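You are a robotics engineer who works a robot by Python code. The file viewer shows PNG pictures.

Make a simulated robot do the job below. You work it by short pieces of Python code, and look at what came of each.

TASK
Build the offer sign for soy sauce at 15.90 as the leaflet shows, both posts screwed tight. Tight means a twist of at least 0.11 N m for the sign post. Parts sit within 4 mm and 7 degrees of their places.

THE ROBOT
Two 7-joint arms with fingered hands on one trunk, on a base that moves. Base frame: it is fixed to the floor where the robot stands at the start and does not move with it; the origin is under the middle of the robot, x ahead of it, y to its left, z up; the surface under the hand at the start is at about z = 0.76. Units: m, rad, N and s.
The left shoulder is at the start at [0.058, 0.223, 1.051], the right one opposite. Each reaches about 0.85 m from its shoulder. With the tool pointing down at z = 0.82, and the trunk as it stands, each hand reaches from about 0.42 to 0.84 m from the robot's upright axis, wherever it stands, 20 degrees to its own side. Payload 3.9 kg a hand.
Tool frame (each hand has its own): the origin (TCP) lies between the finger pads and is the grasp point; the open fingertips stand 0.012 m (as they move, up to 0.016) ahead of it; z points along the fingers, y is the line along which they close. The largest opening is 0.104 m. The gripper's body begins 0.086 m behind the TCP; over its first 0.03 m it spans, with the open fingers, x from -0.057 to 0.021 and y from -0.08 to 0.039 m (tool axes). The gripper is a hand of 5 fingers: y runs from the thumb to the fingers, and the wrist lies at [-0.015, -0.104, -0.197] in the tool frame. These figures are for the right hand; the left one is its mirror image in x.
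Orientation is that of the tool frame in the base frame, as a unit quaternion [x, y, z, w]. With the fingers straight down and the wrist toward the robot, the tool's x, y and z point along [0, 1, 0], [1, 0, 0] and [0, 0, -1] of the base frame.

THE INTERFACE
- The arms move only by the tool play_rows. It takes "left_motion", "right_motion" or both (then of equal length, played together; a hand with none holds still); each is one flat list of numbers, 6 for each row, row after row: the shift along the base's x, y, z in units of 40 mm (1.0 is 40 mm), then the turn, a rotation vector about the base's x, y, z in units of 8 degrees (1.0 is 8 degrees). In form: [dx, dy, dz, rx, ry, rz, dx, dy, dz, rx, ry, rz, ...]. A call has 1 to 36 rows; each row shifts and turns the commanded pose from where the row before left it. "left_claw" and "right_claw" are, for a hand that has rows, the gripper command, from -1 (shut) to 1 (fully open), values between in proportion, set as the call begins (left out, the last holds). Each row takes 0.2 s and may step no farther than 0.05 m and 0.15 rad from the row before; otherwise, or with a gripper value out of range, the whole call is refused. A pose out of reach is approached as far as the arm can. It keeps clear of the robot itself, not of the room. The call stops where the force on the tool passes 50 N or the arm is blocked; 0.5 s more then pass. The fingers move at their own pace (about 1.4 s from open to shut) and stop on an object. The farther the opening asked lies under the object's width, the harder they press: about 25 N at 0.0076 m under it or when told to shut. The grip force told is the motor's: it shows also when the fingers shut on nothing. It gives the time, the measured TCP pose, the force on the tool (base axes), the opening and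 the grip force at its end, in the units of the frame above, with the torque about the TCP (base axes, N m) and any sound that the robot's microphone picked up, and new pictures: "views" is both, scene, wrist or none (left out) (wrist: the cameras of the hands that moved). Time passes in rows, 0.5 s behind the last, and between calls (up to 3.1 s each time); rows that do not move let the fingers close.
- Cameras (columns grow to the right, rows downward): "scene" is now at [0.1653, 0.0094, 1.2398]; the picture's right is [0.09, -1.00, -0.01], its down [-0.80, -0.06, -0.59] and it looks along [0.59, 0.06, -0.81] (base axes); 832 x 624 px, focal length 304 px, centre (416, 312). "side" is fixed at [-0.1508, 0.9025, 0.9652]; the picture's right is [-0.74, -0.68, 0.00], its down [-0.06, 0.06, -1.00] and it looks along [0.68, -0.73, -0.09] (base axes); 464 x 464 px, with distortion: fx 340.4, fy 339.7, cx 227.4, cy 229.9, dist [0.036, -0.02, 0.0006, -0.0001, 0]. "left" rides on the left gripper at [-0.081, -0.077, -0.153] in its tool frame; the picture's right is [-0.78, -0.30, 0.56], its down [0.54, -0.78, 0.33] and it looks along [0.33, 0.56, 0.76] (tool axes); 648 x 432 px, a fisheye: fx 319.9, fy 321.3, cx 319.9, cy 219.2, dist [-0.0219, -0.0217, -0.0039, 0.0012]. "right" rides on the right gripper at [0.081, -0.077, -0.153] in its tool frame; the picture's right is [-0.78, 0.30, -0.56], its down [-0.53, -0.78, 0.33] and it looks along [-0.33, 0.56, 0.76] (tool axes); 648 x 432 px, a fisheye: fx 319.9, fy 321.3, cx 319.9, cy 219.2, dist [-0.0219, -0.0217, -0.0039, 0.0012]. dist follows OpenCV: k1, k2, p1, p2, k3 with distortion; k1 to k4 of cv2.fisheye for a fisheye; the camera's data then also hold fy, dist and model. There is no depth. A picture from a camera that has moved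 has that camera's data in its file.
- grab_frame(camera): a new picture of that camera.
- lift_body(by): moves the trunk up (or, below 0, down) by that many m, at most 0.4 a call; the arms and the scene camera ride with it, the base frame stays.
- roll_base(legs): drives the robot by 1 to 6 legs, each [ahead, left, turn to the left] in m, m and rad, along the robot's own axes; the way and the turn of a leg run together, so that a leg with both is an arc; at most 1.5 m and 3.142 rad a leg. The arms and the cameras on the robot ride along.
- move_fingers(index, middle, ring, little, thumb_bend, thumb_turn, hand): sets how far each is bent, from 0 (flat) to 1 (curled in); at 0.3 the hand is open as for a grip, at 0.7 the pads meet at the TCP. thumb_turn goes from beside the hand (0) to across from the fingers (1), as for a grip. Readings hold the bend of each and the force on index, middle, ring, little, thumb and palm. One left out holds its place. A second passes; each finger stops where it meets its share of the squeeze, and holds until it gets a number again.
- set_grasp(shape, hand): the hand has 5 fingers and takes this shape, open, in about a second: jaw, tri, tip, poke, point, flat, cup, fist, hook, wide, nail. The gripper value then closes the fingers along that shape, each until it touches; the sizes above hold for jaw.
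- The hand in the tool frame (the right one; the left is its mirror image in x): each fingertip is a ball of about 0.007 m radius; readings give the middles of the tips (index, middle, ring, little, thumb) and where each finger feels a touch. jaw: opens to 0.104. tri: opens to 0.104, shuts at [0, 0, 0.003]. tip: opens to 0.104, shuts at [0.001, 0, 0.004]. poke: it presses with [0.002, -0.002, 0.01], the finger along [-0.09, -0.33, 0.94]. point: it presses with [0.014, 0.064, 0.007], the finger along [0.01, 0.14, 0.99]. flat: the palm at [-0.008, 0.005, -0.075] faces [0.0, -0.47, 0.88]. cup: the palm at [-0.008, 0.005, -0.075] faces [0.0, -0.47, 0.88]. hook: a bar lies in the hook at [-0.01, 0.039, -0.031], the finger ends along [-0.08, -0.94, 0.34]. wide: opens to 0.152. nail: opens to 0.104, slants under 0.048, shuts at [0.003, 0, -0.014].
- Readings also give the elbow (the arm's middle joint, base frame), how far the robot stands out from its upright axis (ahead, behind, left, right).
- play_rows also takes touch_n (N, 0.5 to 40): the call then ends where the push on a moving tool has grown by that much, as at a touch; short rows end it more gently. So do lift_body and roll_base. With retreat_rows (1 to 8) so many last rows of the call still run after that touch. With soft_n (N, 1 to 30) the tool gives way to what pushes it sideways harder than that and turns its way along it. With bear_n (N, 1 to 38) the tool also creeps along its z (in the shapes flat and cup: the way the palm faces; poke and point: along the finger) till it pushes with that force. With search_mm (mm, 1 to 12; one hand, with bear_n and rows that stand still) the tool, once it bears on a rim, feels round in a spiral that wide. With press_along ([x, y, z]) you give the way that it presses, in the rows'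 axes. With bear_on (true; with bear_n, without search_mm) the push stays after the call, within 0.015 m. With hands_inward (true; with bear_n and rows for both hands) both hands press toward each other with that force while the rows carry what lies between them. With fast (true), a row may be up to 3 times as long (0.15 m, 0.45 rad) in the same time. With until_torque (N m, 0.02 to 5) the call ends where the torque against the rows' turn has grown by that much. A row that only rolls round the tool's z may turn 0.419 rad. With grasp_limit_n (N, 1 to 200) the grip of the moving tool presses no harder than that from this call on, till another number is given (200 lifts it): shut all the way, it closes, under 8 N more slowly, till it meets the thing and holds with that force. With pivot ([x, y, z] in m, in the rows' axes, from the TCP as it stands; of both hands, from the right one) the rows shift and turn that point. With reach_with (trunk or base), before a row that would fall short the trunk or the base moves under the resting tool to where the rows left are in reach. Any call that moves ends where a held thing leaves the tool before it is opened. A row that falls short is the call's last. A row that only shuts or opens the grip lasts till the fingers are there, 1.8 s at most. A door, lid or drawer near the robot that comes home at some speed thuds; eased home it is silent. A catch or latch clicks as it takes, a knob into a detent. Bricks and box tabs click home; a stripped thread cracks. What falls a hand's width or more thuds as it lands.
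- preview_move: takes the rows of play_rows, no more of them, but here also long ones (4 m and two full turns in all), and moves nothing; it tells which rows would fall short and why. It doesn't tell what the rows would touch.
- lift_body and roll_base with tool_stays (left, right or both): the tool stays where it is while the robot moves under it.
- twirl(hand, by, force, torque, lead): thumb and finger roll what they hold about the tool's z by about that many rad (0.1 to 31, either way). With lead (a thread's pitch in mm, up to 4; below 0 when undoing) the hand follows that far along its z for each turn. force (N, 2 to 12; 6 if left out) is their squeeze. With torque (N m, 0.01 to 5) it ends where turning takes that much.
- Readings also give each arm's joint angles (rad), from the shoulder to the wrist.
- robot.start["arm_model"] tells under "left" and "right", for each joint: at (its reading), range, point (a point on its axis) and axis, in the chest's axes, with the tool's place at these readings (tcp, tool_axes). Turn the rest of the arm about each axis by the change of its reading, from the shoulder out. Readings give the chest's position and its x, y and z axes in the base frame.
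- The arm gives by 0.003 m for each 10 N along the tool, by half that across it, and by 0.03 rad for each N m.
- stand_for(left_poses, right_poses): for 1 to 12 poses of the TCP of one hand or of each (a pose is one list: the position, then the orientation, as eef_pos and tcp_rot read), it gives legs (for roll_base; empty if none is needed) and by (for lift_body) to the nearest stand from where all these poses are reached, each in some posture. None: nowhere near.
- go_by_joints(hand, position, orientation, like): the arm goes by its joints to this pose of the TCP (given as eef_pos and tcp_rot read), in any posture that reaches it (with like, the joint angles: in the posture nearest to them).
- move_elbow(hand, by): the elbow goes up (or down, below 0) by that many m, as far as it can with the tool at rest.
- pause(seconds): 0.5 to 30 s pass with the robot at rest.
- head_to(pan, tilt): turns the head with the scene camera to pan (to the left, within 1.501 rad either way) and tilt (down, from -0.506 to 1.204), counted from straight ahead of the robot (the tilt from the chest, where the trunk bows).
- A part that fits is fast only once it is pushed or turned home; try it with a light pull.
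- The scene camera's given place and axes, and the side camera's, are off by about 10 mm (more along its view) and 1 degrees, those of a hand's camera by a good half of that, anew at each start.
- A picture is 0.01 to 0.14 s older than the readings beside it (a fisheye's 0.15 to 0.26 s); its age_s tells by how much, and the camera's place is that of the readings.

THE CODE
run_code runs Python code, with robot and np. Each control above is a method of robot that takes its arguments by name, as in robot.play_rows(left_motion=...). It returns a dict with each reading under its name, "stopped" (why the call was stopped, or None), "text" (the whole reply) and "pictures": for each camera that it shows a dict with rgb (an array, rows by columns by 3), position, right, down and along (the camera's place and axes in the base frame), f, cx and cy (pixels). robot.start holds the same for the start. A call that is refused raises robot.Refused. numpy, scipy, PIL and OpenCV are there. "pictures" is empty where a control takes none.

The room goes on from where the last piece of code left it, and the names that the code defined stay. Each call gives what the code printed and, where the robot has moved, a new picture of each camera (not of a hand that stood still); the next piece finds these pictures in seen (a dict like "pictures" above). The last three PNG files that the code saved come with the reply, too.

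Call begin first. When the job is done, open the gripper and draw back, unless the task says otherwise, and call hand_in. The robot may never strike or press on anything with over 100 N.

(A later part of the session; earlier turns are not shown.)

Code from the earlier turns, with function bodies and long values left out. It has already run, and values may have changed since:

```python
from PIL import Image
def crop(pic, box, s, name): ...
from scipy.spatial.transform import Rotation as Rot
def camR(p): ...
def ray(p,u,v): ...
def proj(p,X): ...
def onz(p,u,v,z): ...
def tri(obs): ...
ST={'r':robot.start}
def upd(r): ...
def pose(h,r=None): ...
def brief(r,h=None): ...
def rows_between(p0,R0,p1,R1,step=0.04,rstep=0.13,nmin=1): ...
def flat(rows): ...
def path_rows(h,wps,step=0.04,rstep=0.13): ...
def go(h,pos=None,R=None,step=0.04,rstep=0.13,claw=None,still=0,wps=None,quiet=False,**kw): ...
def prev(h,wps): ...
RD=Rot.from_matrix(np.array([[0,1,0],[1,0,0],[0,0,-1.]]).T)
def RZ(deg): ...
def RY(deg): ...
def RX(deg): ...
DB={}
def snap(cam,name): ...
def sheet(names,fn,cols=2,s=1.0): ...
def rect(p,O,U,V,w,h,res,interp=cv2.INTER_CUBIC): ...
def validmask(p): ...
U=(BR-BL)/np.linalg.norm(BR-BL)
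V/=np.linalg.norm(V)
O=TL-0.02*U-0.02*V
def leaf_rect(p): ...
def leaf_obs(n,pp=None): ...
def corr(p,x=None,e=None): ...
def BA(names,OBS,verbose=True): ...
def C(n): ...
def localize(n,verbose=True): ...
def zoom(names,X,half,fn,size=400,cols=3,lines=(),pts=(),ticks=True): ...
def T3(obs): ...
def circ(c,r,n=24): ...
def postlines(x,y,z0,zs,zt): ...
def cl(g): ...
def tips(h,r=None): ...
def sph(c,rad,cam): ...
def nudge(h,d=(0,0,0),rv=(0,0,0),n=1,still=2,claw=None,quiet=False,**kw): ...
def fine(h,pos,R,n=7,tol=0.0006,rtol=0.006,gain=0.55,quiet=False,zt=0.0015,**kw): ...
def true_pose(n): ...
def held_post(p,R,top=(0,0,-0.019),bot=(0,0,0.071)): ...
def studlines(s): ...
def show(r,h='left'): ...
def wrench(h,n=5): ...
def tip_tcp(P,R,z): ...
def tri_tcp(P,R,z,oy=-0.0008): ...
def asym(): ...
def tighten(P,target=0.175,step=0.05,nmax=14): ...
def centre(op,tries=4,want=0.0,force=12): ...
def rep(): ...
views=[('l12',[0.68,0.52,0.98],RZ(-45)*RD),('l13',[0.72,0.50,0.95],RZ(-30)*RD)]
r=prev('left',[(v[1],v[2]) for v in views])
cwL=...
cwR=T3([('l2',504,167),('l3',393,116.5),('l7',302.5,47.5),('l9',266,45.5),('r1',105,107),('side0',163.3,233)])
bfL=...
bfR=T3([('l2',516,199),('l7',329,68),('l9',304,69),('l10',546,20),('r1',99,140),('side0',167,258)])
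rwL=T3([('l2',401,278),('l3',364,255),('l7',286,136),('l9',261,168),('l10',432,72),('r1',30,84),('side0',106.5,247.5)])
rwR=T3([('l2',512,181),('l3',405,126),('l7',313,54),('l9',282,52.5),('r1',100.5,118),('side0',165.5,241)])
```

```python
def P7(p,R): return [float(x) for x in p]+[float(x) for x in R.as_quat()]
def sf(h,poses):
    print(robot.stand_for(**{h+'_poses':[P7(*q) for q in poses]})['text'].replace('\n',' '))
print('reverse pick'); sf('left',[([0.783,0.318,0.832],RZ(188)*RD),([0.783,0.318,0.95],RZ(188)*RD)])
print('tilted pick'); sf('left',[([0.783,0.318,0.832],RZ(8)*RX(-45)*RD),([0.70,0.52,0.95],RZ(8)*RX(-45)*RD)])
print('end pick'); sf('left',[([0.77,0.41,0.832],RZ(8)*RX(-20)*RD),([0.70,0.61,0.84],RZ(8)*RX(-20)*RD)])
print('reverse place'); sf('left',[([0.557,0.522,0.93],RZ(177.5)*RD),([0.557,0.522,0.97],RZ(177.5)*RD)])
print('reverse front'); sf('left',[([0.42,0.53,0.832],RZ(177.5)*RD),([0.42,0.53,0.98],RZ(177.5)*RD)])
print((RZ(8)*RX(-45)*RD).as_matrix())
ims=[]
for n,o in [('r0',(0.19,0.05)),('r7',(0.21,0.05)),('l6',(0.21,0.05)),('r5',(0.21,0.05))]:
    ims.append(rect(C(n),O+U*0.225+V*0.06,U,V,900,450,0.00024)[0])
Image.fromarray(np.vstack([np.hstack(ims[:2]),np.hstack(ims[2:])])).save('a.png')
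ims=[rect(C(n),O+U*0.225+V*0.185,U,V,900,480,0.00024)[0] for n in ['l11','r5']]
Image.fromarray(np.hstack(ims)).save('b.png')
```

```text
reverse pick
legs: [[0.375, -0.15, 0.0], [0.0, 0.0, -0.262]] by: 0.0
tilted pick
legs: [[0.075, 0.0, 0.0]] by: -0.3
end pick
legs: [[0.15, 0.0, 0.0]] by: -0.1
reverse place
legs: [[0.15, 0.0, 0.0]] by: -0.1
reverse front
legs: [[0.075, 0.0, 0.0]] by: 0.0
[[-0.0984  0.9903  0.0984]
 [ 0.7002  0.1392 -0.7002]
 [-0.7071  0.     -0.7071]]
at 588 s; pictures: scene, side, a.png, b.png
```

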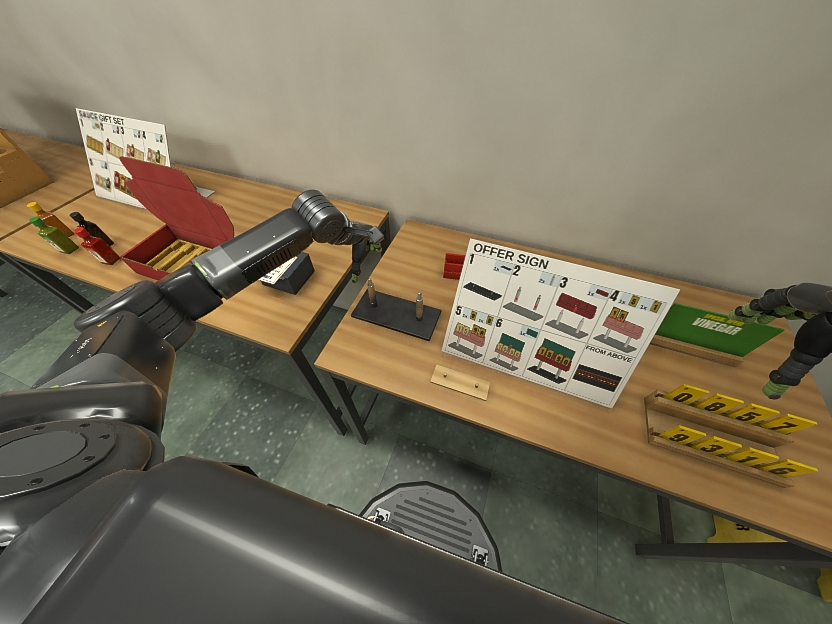

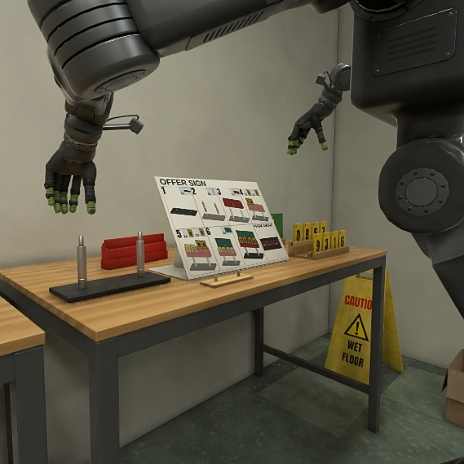

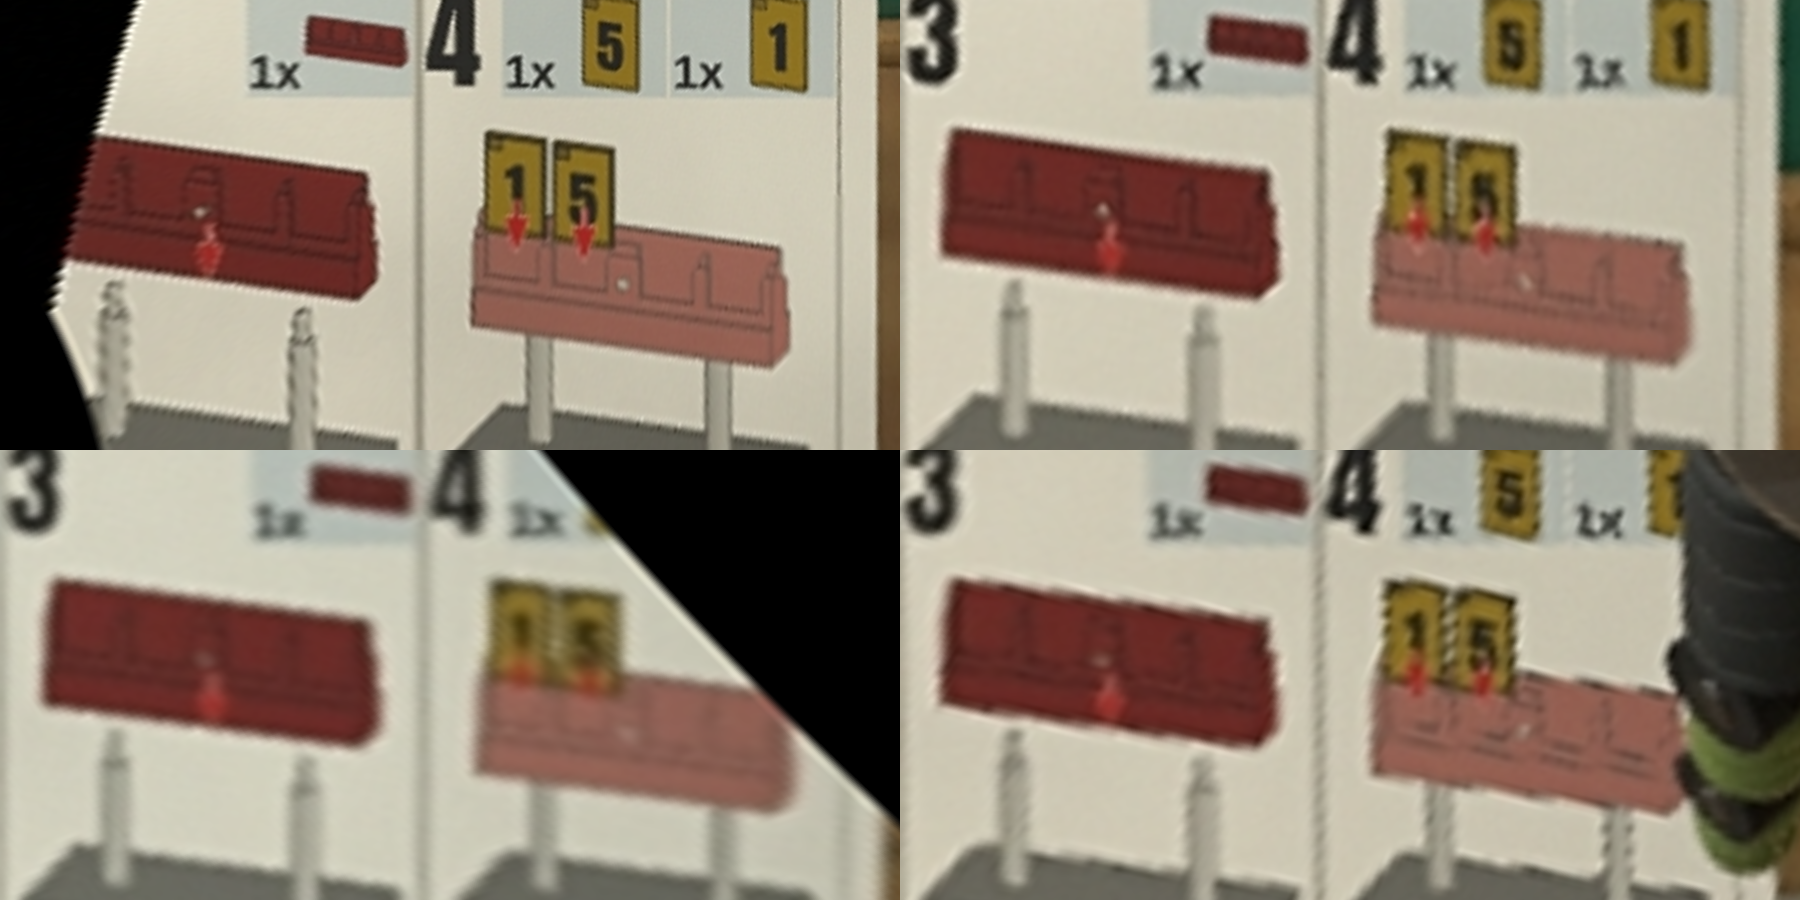

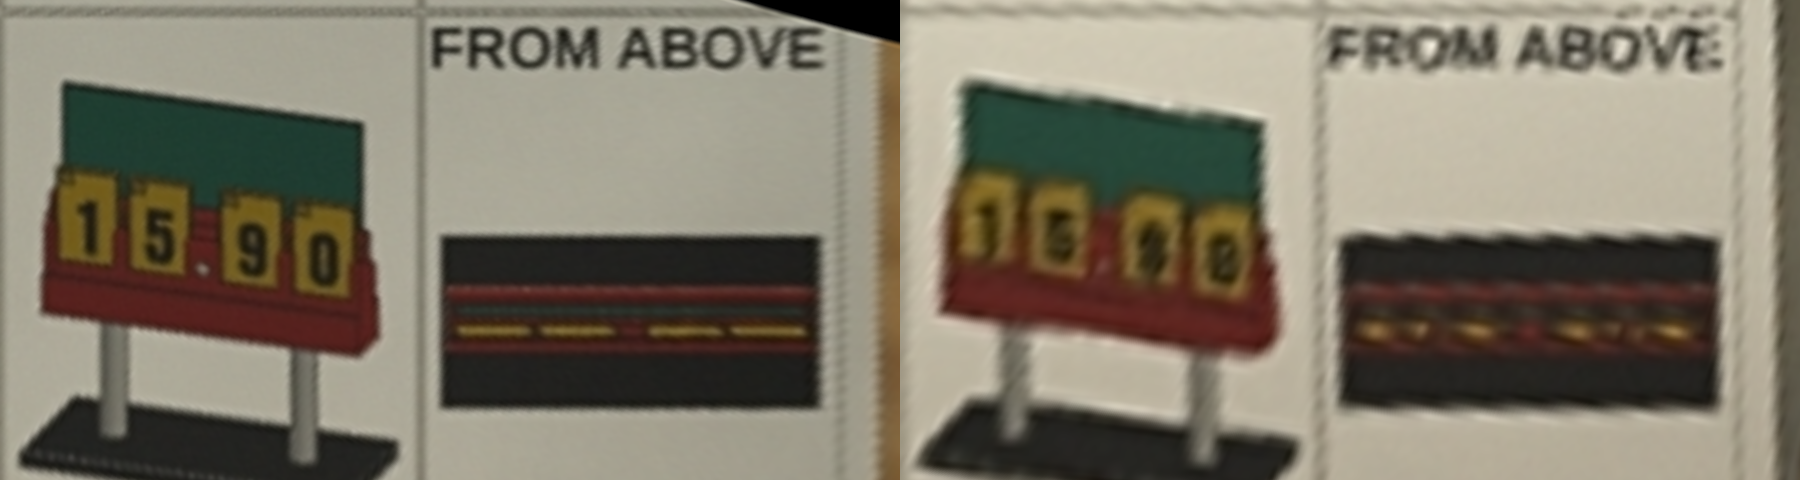

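```python
r=prev('right',[([0.30,-0.20,1.20],RD)]); r2=prev('left',[([0.45,0.62,1.13],RD)])
if r['text'].startswith('every') and r2['text'].startswith('every'):
    r=go('right',[0.30,-0.20,1.20],RD); r=go('left',[0.45,0.62,1.13],RD)
    r=upd(robot.roll_base(legs=[[0.15,0,0]])); brief(r)
    r=upd(robot.lift_body(by=-0.08)); brief(r); print(r['chest position'],r['chest axes'],r['stands out'])
    snap('scene','s4'); localize('s4')
```

```text
every row is in reach
right fingertips at the last pose, as now bent (base frame): [[0.357, -0.193, 1.197], [0.358, -0.21, 1.196], [0.358, -0.227, 1.2], [0.356, -0.242, 1.219], [0.24, -0.2, 1.198]]
every row is in reach
left fingertips at the last pose, as now bent (base frame): [[0.507, 0.615, 1.127], [0.507, 0.632, 1.126], [0.5, 0.648, 1.128], [0.499, 0.665, 1.145], [0.39, 0.621, 1.128]]
right pos [ 0.2988 -0.1987  1.2016] z [-0.001  0.001 -1.   ] y [ 1.     0.003 -0.001] F [-0.6, 0.3, 0.1] M [-0.03, 0.01, -0.01] gap 0.1036 ff 0.1 [0.0, 0.1, 0.0, 0.0, 0.0, 0.1]
t 589.9 stopped: None | base [-0.0021, 0.2694, 0.001] | sound: []
left pos [0.4477 0.6226 1.1291] z [-0.     0.003 -1.   ] y [1.    0.003 0.   ] F [0.5, -0.4, 0.3] M [0.0, -0.03, -0.01] gap 0.1019 ff 0.2 [0.0, 0.1, 0.0, 0.0, 0.0, 0.0]
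t 592.3 stopped: None | base [-0.0021, 0.2694, 0.001] | sound: []
left pos [0.5966 0.6232 1.1295] z [-0.     0.003 -1.   ] y [1.    0.004 0.   ] F [0.6, -0.4, 0.2] M [-0.01, 0.04, 0.02] gap 0.1019 ff 0.0 [0.0, 0.0, 0.0, 0.1, 0.0, 0.0]
right pos [ 0.4487 -0.1965  1.2012] z [-0.003 -0.    -1.   ] y [ 1.     0.003 -0.003] F [0.3, -0.1, -0.5] M [0.0, -0.03, -0.03] gap 0.1036 ff 0.1 [0.0, 0.0, 0.0, 0.0, 0.0, 0.0]
t 594.2 stopped: None | base [0.1495, 0.2722, 0.004] | sound: []
left pos [0.5947 0.6221 1.0501] z [ 0.001  0.004 -1.   ] y [1.    0.004 0.001] F [-0.1, 0.0, 0.4] M [-0.01, 0.0, 0.02] gap 0.1019 ff 0.0 [0.0, 0.1, 0.1, 0.0, 0.0, 0.0]
right pos [ 0.4448 -0.1969  1.1229] z [-0.001 -0.001 -1.   ] y [ 1.     0.003 -0.001] F [0.3, 0.2, -0.8] M [-0.02, 0.01, 0.03] gap 0.1036 ff 0.0 [0.0, 0.0, 0.0, 0.0, 0.1, 0.1]
t 595.8 stopped: None | base [0.1493, 0.2722, 0.004] | sound: []
[0.1268, 0.2715, 1.1814] [[0.9995, 0.0014, -0.0331], [-0.0014, 1.0, 0.0003], [0.0331, -0.0003, 0.9995]] [0.524, 0.37, 0.602, 0.587]
s4 69 e [-0.3  1.4 -0.6 -0.1 -0.1  0.1] rms 0.05
at 596 s; pictures: scene, right, left, side
```

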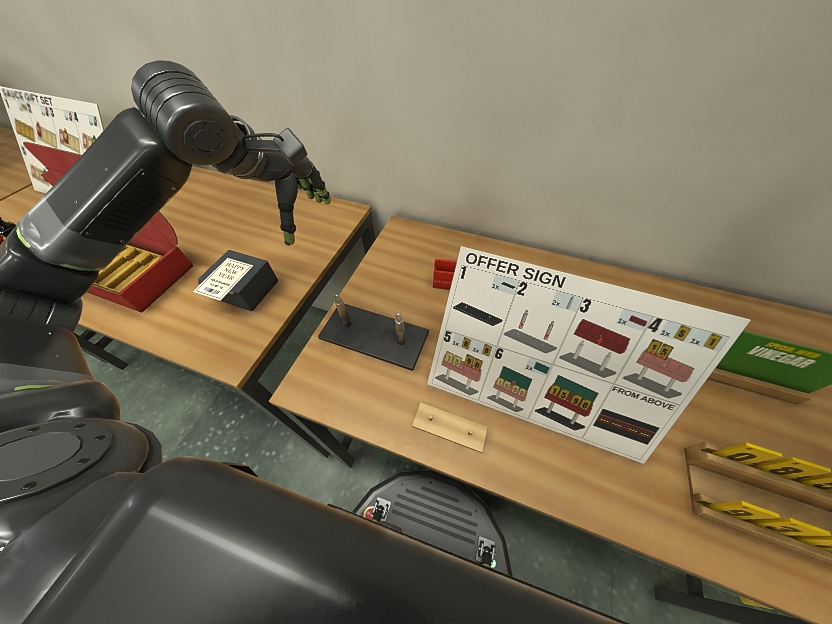

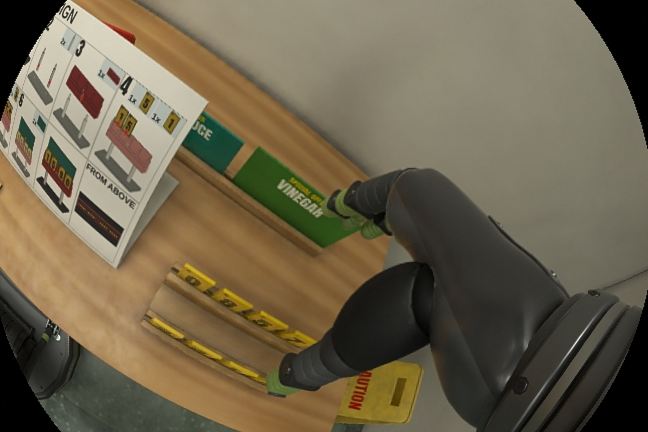

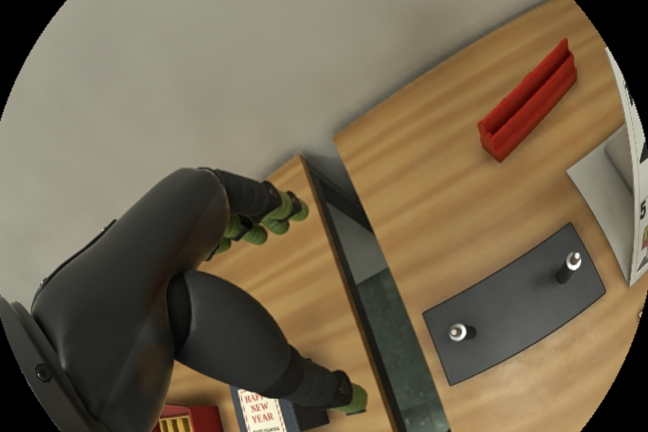

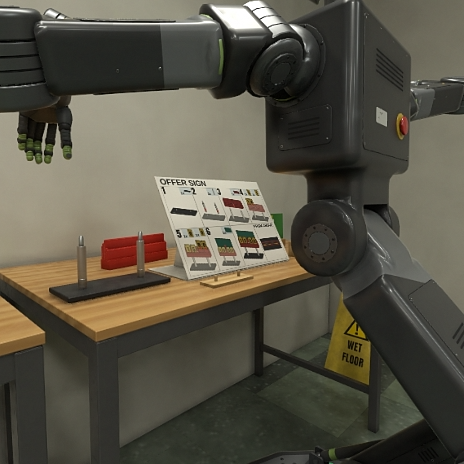

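```python
AM=robot.start['arm_model']
def fk(h,r=None,q=None):
    r=r or ST['r']; m=AM[h]; q=np.array(r[h+'_joint angles']) if q is None else q
    Rc=np.eye(3); tc=np.zeros(3); pts=[]
    for i in range(7):
        pt=np.array(m['point'][i]); ax=np.array(m['axis'][i]); ax=ax/np.linalg.norm(ax)
        pts.append(Rc@pt+tc)
        Ri=Rot.from_rotvec(ax*(q[i]-m['at'][i])).as_matrix()
        tc=tc+Rc@(pt-Ri@pt); Rc=Rc@Ri
    pts.append(Rc@np.array(m['tcp'])+tc)
    A=np.array(r['chest axes']); return np.array(r['chest position'])+np.array(pts)@A
LTL=np.array([0.6291,0.3566,1.0225]); LTR=LTL+U*0.42; 
LEAF=np.array([LTL+U*a+V*b for a in np.linspace(0,0.42,43) for b in np.linspace(0,0.297,30)])
def clear(h,extra=None):
    J=fk(h); p,R=pose(h); cam=p+R.apply([-0.081 if h=='left' else 0.081,-0.077,-0.153])
    OB=LEAF if extra is None else np.vstack([LEAF,extra])
    def d(a,b): 
        S_=np.linspace(a,b,15); return np.linalg.norm(S_[:,None]-OB[None],axis=2).min()
    print('axis-to-leaflet: upper %.3f fore %.3f wrist %.3f hand %.3f cam %.3f'%(d(J[1],J[3]),d(J[3],J[5]),d(J[5],J[6]),d(J[6],p),d(cam,J[6])),'elbow',J[3].round(3),'wrist',J[5].round(3))
clear('left'); print(fk('left')[-1],pose('left')[0])
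RA=np.array([-np.sin(np.radians(7.9)),np.cos(np.radians(7.9)),0]); RC=np.array([0.783,0.318,0])
Re=RZ(7.9)*RX(-25)*RD
Ge=RC+RA*0.088+[0,0,0.835]
r=prev('left',[(Ge+[-0.02,0.12,0.13],Re),(Ge+[0,0.03,0.06],Re),(Ge,Re),(Ge+RA*0.2,Re)])
if r['text'].startswith('every'):
    r=upd(robot.set_grasp(shape='tri',hand='left'))
    r=go('left',Ge+[-0.02,0.12,0.13],Re,claw=cl(0.04),still=3); clear('left'); snap('left','l12')
    r=go('left',Ge+[0,0.03,0.06],Re,step=0.02,still=3); clear('left'); snap('left','l13')
    sheet(['l12','l13'],'a.png',s=1.4)
```

```text
axis-to-leaflet: upper 0.495 fore 0.385 wrist 0.350 hand 0.269 cam 0.280 elbow [0.271 0.796 1.11 ] wrist [0.488 0.636 1.247]
[0.5937 0.6215 1.0504] [0.5947 0.6221 1.0501]
every row is in reach
left fingertips at the last pose, as now bent (base frame): [[0.802, 0.605, 0.833], [0.801, 0.62, 0.825], [0.8, 0.636, 0.822], [0.794, 0.658, 0.832], [0.685, 0.595, 0.832]]
left pos [0.7499 0.5259 0.965 ] z [ 0.055 -0.421 -0.905] y [ 0.991  0.134 -0.002] F [0.4, -0.8, 1.3] M [0.01, 0.01, 0.03] gap 0.0379 ff 0.0 [0.0, 0.0, 0.0, 0.0, 0.1, 0.0]
t 598.6 stopped: None | base [0.1493, 0.2722, 0.004] | sound: []
axis-to-leaflet: upper 0.412 fore 0.277 wrist 0.252 hand 0.213 cam 0.195 elbow [0.365 0.704 1.029] wrist [0.631 0.608 1.138]
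left pos [0.7705 0.4341 0.8934] z [ 0.055 -0.421 -0.905] y [ 0.991  0.137 -0.003] F [-0.2, -0.8, 0.3] M [0.0, -0.05, -0.01] gap 0.038 ff 0.1 [0.0, 0.0, 0.0, 0.1, 0.0, 0.0]
t 600.5 stopped: None | base [0.1494, 0.2722, 0.004] | sound: []
axis-to-leaflet: upper 0.342 fore 0.167 wrist 0.156 hand 0.153 cam 0.099 elbow [0.389 0.643 0.995] wrist [0.653 0.515 1.069]
at 601 s; pictures: scene, left, side, a.png
```

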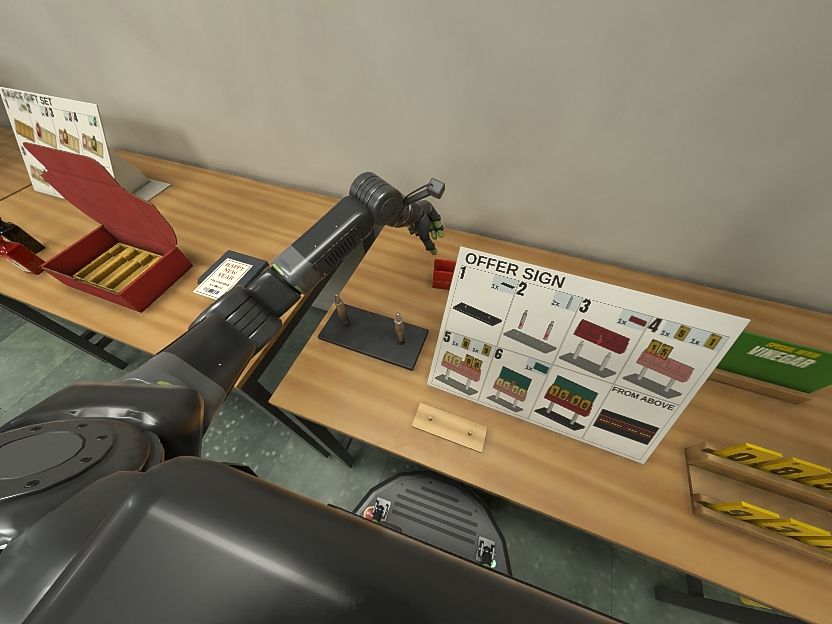

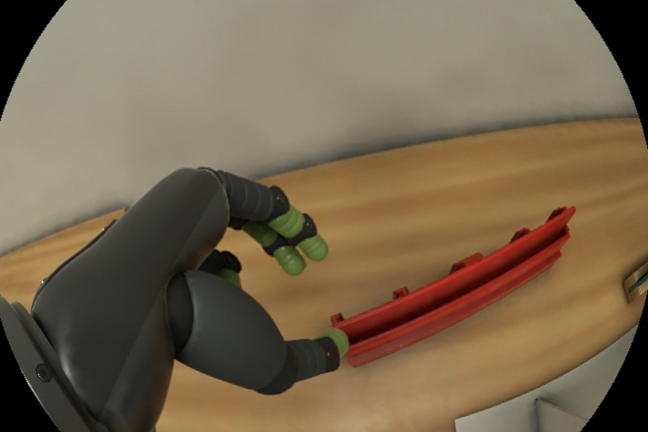

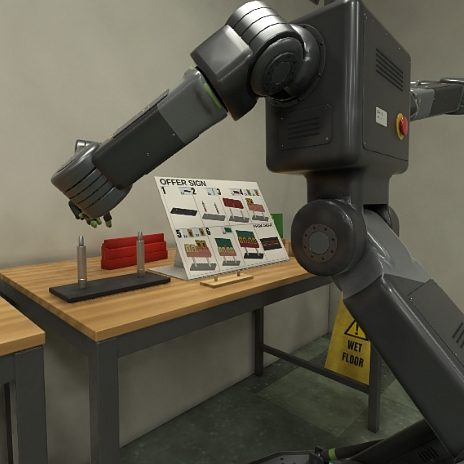

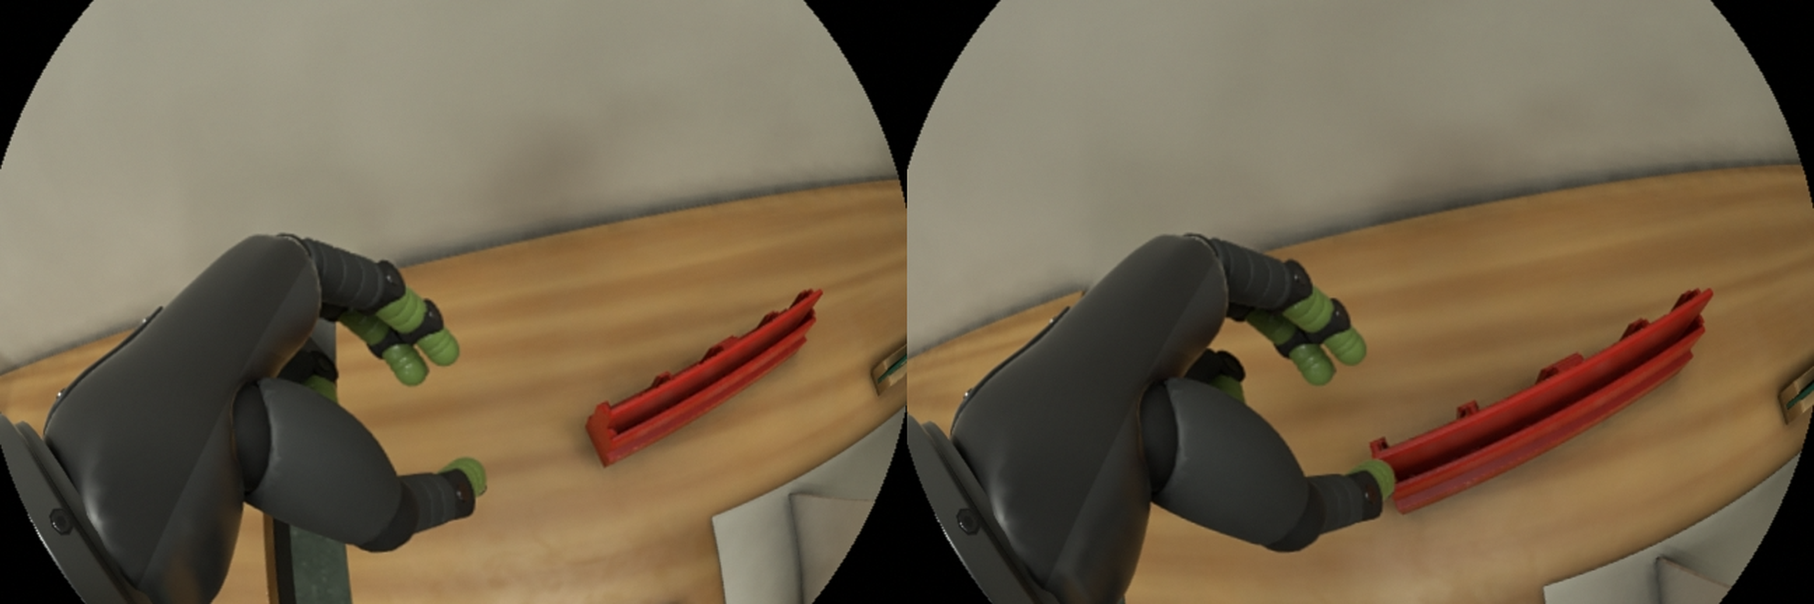

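```python
r=upd(robot.move_elbow(hand='left',by=0.12)); brief(r,'left'); clear('left')
snap('left','l13')
def railframe(c,yaw):
    # a: along the length, f: toward the pocket side, origin under the middle
    f=np.array([np.cos(np.radians(yaw)),np.sin(np.radians(yaw)),0]); a=np.cross([0,0,1],f)
    return lambda F,A,Z: np.array(c,float)+f*F+a*A+np.array([0,0,Z])
def box(T,f0,f1,a0,a1,z): return [T(f0,a0,z),T(f1,a0,z),T(f1,a1,z),T(f0,a1,z),T(f0,a0,z)]
T=railframe([0.7825,0.318,0.76],7.9)
lines=[box(T,-0.002,0.002,-0.115,0.115,0.084),box(T,-0.02,0.02,-0.116,0.116,0)]
zoom(['l13'],T(0,0.04,0.06),0.1,'a.png',size=1200,cols=1,lines=lines)
zoom(['l12'],T(0,0.04,0.06),0.09,'b.png',size=1000,cols=1)
```

```text
left pos [0.7708 0.4345 0.8936] z [ 0.059 -0.421 -0.905] y [ 0.99   0.14  -0.001] F [0.3, 0.0, 0.6] M [0.01, 0.01, 0.0] gap 0.038 ff 0.0 [0.0, 0.0, 0.0, 0.0, 0.1, 0.0]
t 602.1 stopped: None | base [0.1494, 0.2722, 0.004] | sound: []
axis-to-leaflet: upper 0.408 fore 0.167 wrist 0.157 hand 0.153 cam 0.099 elbow [0.414 0.696 1.113] wrist [0.653 0.515 1.069]
at 602 s; pictures: scene, side, a.png, b.png
```

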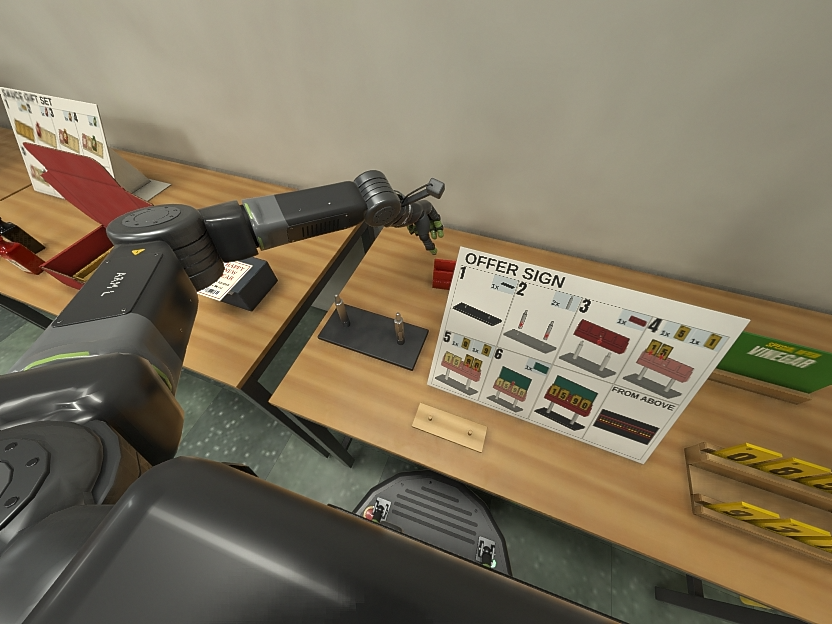

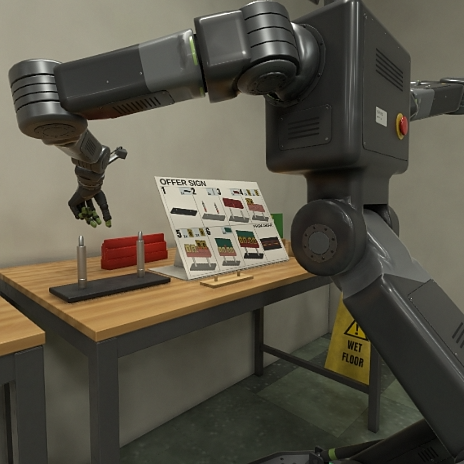

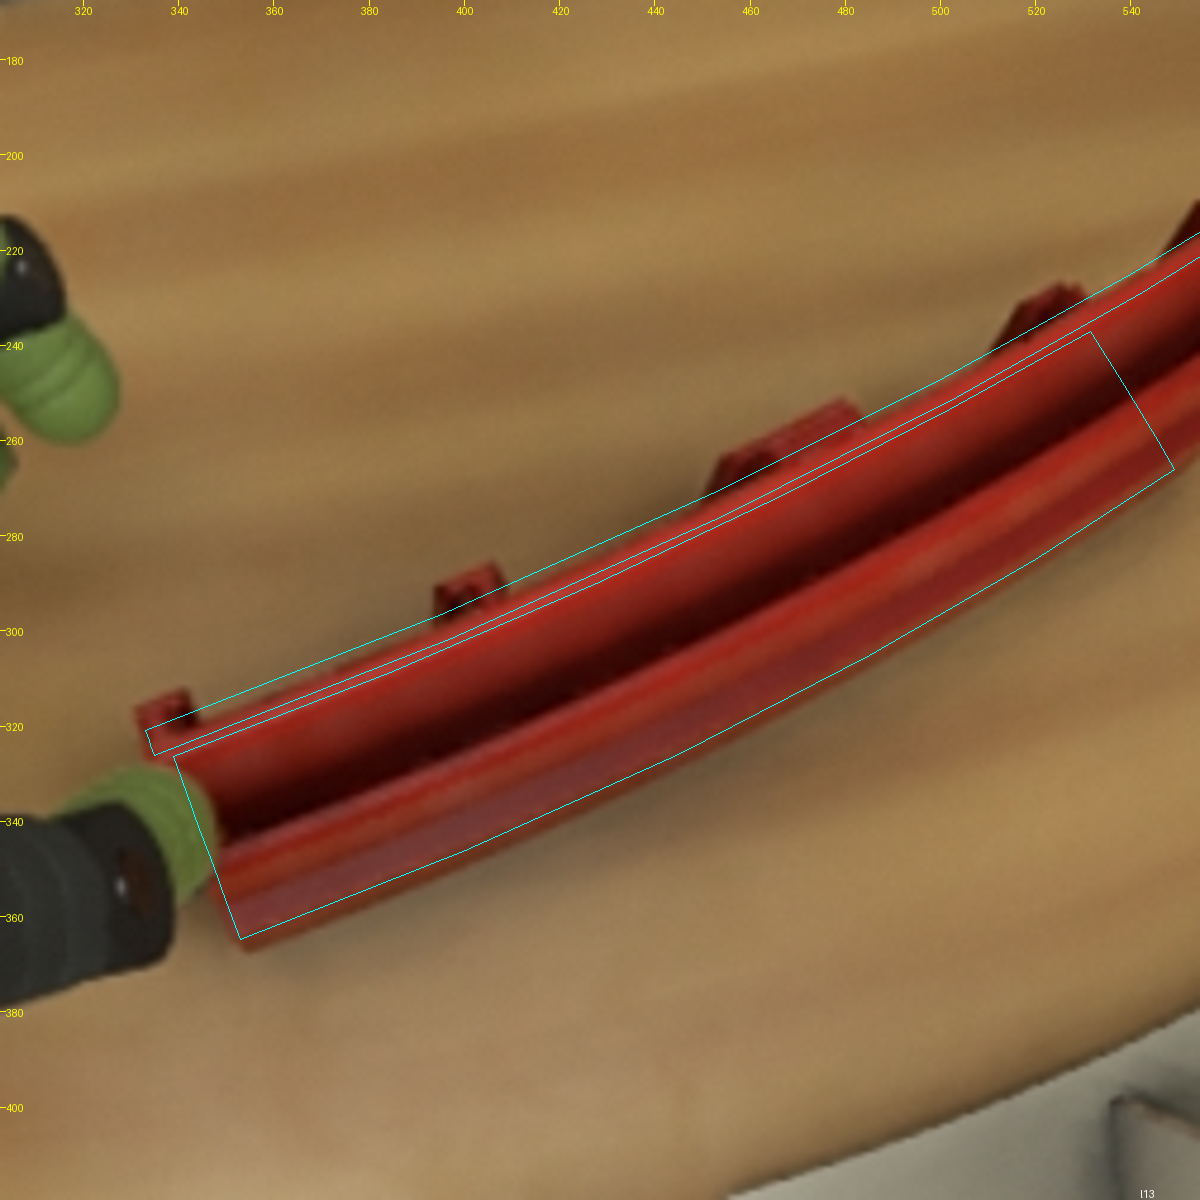

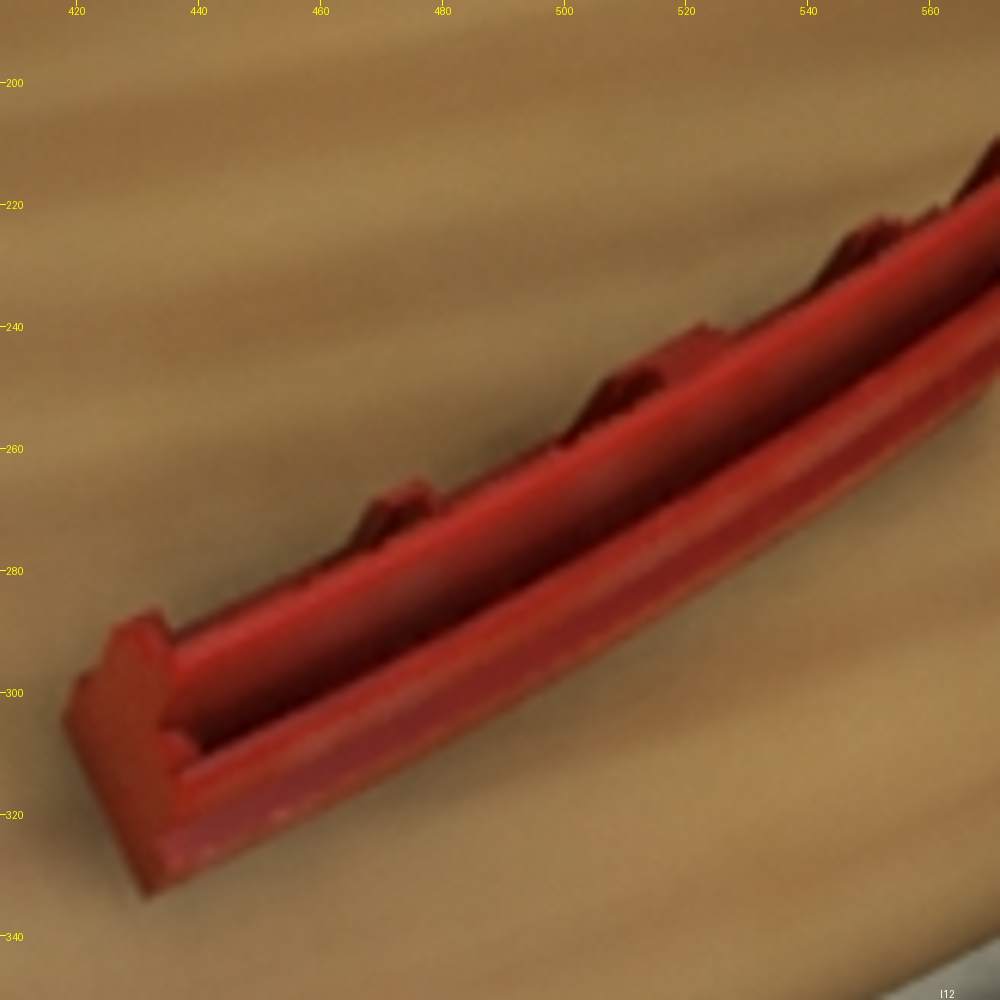

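```python
T=railframe([0.7815,0.318,0.76],7.9)
Ge=T(0.0,0.089,0.0765)
r=go('left',Ge+[0,0.004,0.025],Re,step=0.015,still=2); clear('left')
r=go('left',Ge,Re,step=0.005,touch_n=3,still=2); clear('left')
if not r['stopped']:
    r=fine('left',Ge,Re,n=2,tol=0.001,rtol=0.012)
    r=nudge('left',claw=-1,still=3,grasp_limit_n=12); print(r['left_fingertips'],r.get('left_touch'),r.get('left_mean force'))
```

```text
left pos [0.7698 0.411  0.8628] z [ 0.057 -0.42  -0.906] y [ 0.991  0.137 -0.002] F [0.3, 0.2, 0.5] M [-0.01, -0.03, 0.0] gap 0.038 ff 0.0 [0.0, 0.0, 0.0, 0.1, 0.0, 0.1]
t 603.5 stopped: None | base [0.1494, 0.2722, 0.004] | sound: []
axis-to-leaflet: upper 0.389 fore 0.137 wrist 0.134 hand 0.136 cam 0.076 elbow [0.421 0.68  1.098] wrist [0.651 0.491 1.038]
left pos [0.7702 0.4049 0.8363] z [ 0.057 -0.42  -0.906] y [ 0.991  0.137 -0.002] F [0.3, 0.2, -0.1] M [-0.03, -0.02, 0.0] gap 0.038 ff 0.1 [0.0, 0.0, 0.0, 0.0, 0.0, 0.0]
t 605.3 stopped: None | base [0.1494, 0.2722, 0.004] | sound: []
axis-to-leaflet: upper 0.376 fore 0.132 wrist 0.132 hand 0.139 cam 0.074 elbow [0.422 0.671 1.083] wrist [0.652 0.486 1.01 ]
  err [-0.9  1.3  0.2] [ 1.1 -1.4  0.5]
  err [ 0.6 -0.   0. ] [-0.7  0.2  1.6]
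left pos [0.7687 0.4062 0.8365] z [ 0.058 -0.418 -0.907] y [0.991 0.136 0.   ] F [-0.8, -0.5, 0.8] M [-0.03, 0.0, -0.02] gap 0.038 ff 0.0 [0.1, 0.0, 0.0, 0.0, 0.0, 0.0]
t 606.1 stopped: None | base [0.1494, 0.2722, 0.004] | sound: []
left pos [0.769  0.4066 0.8361] z [ 0.058 -0.418 -0.907] y [0.991 0.136 0.   ] F [0.4, 0.5, 0.2] M [-0.03, 0.02, 0.06] gap 0.0 ff 11.9 [7.4, 4.5, 0.0, 0.0, 11.8, 0.0]
t 608.5 stopped: None | base [0.1494, 0.2722, 0.004] | sound: []
[[-0.0099, 0.0061, 0.0052], [0.0085, 0.0051, 0.0043], [0.0246, -0.0074, -0.063], [0.036, -0.0066, -0.068], [0.0, -0.0098, 0.0028]] [[-0.0091, 0.001, 0.0057], [0.0083, 0.0013, 0.0043], None, None, [-0.0006, -0.0053, 0.0025]] [0.08, -0.08, 0.02]
at 608 s; pictures: scene, left, side
```

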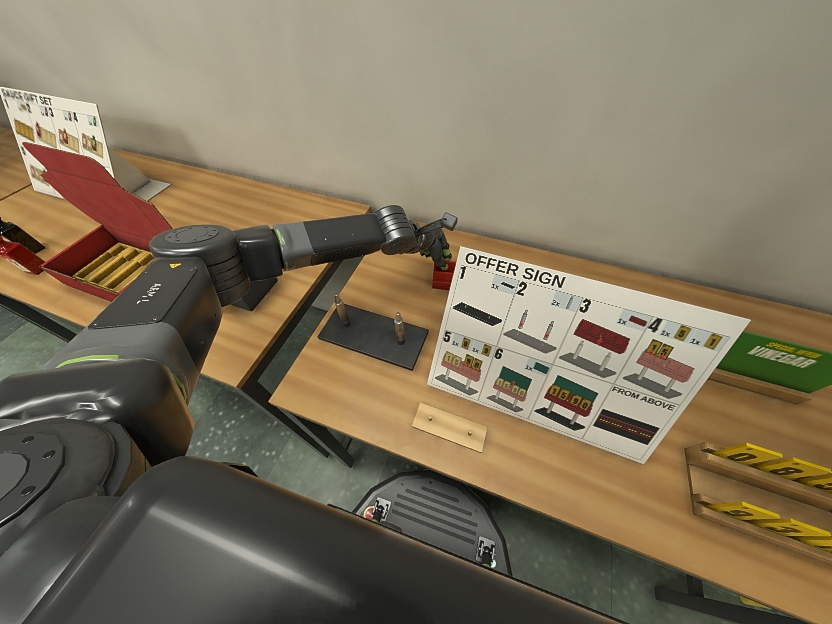

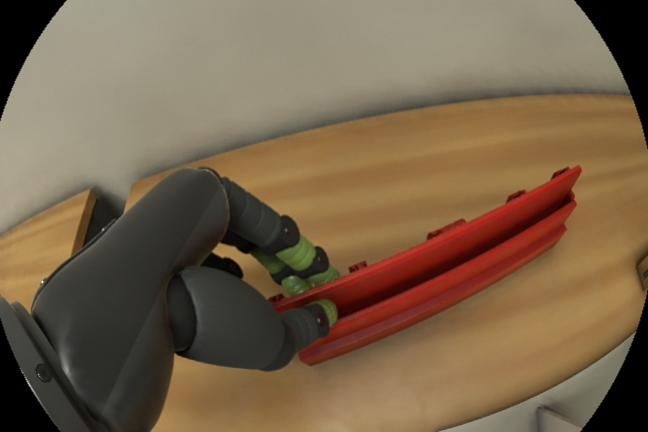

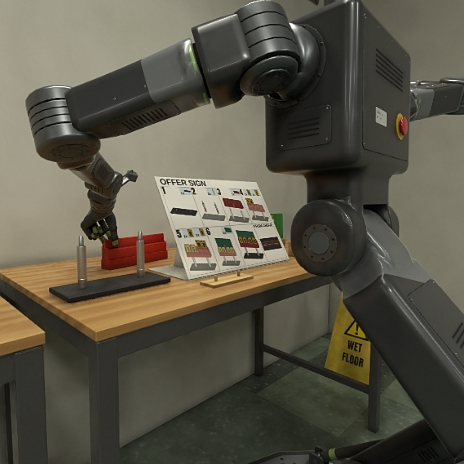

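```python
r=nudge('left',RA*0.05+[0,0,0.001],n=8,still=2,touch_n=6); print(r.get('left_mean force'))
if not r['stopped']:
    r=nudge('left',RA*0.15+[-0.01,0,0],n=20,still=2,touch_n=6); print(r.get('left_mean force'))
clear('left')
```

```text
left pos [0.7622 0.4564 0.8358] z [ 0.058 -0.418 -0.907] y [0.991 0.136 0.   ] F [-0.7, -1.1, 0.2] M [0.0, -0.01, 0.02] gap 0.0 ff 12.0 [6.0, 5.5, 0.0, 0.1, 11.4, 0.0]
t 611.1 stopped: None | base [0.1494, 0.2722, 0.004] | sound: []
[-0.1, -0.13, 0.1]
left pos [0.7327 0.6035 0.8374] z [ 0.058 -0.418 -0.907] y [0.991 0.136 0.   ] F [-0.6, -0.2, -0.5] M [0.04, -0.02, 0.0] gap 0.0008 ff 12.0 [5.6, 5.6, 0.0, 0.0, 11.2, 0.0]
t 618.1 stopped: None | base [0.1494, 0.2722, 0.004] | sound: []
[0.09, 0.09, -0.09]
axis-to-leaflet: upper 0.473 fore 0.328 wrist 0.317 hand 0.300 cam 0.230 elbow [0.338 0.764 1.112] wrist [0.613 0.686 1.011]
at 618 s; pictures: scene, left, side
```

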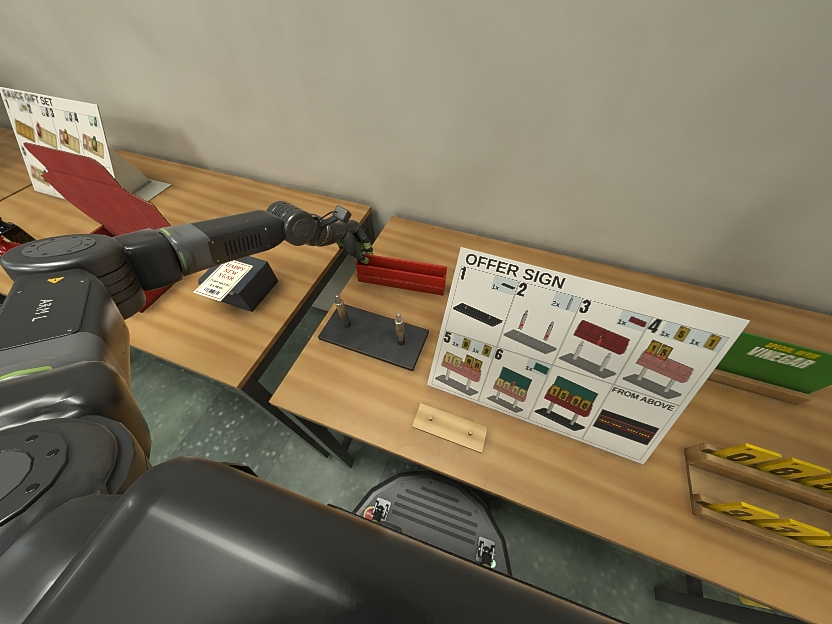

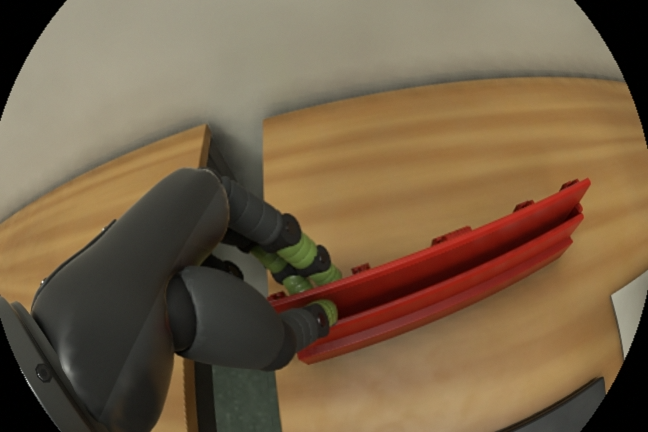

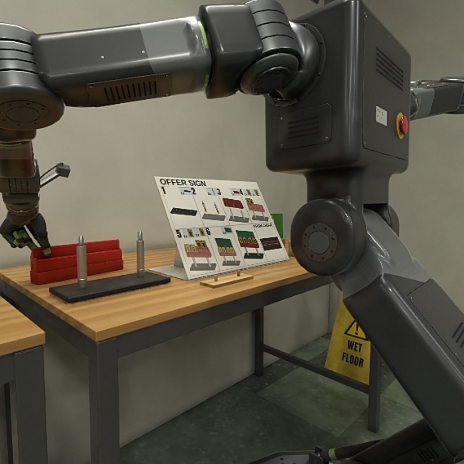

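```python
r=nudge('left',claw=cl(0.035),still=3)
r=nudge('left',(0,0.015,0.08),n=5,still=1)
r=upd(robot.set_grasp(shape='jaw',hand='left'))
views=[('l14',[0.70,0.66,0.94],RZ(-20)*RD),('l15',[0.72,0.60,0.93],RZ(5)*RD),('l16',[0.74,0.53,0.92],RZ(5)*RD)]
r=prev('left',[(v[1],v[2]) for v in views])
if r['text'].startswith('every'):
    for n,p,R in views:
        r=go('left',p,R,step=0.025,still=3); snap('left',n); clear('left'); localize(n)
snap('scene','s5'); localize('s5'); snap('side','sd4')
zoom(['l14','l15','l16','s5','sd4'],[0.74,0.515,0.80],0.15,'a.png',size=600,cols=3)
```

```text
left pos [0.7317 0.6029 0.8362] z [ 0.058 -0.418 -0.907] y [0.991 0.136 0.   ] F [0.6, -0.2, 0.0] M [-0.04, -0.03, -0.04] gap 0.0331 ff 0.0 [0.0, 0.0, 0.0, 0.0, 0.0, 0.1]
t 620.3 stopped: None | base [0.1494, 0.2722, 0.004] | sound: []
left pos [0.7324 0.6184 0.9171] z [ 0.058 -0.418 -0.907] y [0.991 0.136 0.   ] F [-0.4, -0.3, -0.4] M [0.01, 0.01, 0.0] gap 0.0331 ff 0.0 [0.0, 0.0, 0.1, 0.1, 0.1, 0.0]
t 622.5 stopped: None | base [0.1494, 0.2722, 0.004] | sound: []
every row is in reach
left fingertips at the last pose, as now bent (base frame): [[0.798, 0.529, 0.917], [0.798, 0.546, 0.916], [0.79, 0.562, 0.919], [0.788, 0.578, 0.936], [0.681, 0.525, 0.918]]
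left pos [0.6978 0.6615 0.9411] z [ 0.007  0.    -1.   ] y [ 0.939 -0.344  0.007] F [0.0, 0.6, -0.5] M [0.0, -0.02, -0.03] gap 0.0949 ff 0.0 [0.0, 0.0, 0.0, 0.0, 0.0, 0.0]
t 625.3 stopped: None | base [0.1494, 0.2722, 0.004] | sound: []
axis-to-leaflet: upper 0.493 fore 0.374 wrist 0.350 hand 0.320 cam 0.267 elbow [0.31  0.788 1.158] wrist [0.602 0.711 1.138]
l14 no leaflet fix 0
left pos [0.7221 0.5994 0.9288] z [-0.003  0.003 -1.   ] y [ 0.996  0.089 -0.003] F [1.1, -0.5, 0.0] M [0.02, 0.01, 0.02] gap 0.0949 ff 0.0 [0.0, 0.0, 0.1, 0.1, 0.0, 0.0]
t 627.2 stopped: None | base [0.1493, 0.2722, 0.004] | sound: []
axis-to-leaflet: upper 0.475 fore 0.269 wrist 0.258 hand 0.251 cam 0.168 elbow [0.358 0.759 1.162] wrist [0.616 0.603 1.129]
l15 no leaflet fix 0
left pos [0.7398 0.53   0.9205] z [-0.003  0.003 -1.   ] y [ 0.996  0.089 -0.003] F [-0.3, 0.7, -0.1] M [-0.01, 0.0, 0.03] gap 0.0949 ff 0.0 [0.0, 0.1, 0.0, 0.0, 0.0, 0.0]
t 628.7 stopped: None | base [0.1494, 0.2722, 0.004] | sound: []
axis-to-leaflet: upper 0.443 fore 0.203 wrist 0.192 hand 0.188 cam 0.108 elbow [0.398 0.724 1.152] wrist [0.633 0.534 1.12 ]
l16 no leaflet fix 0
s5 69 e [-0.5  1.4 -0.7 -0.1 -0.3  0.1] rms 0.05
at 630 s; pictures: scene, left, side, a.png
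```

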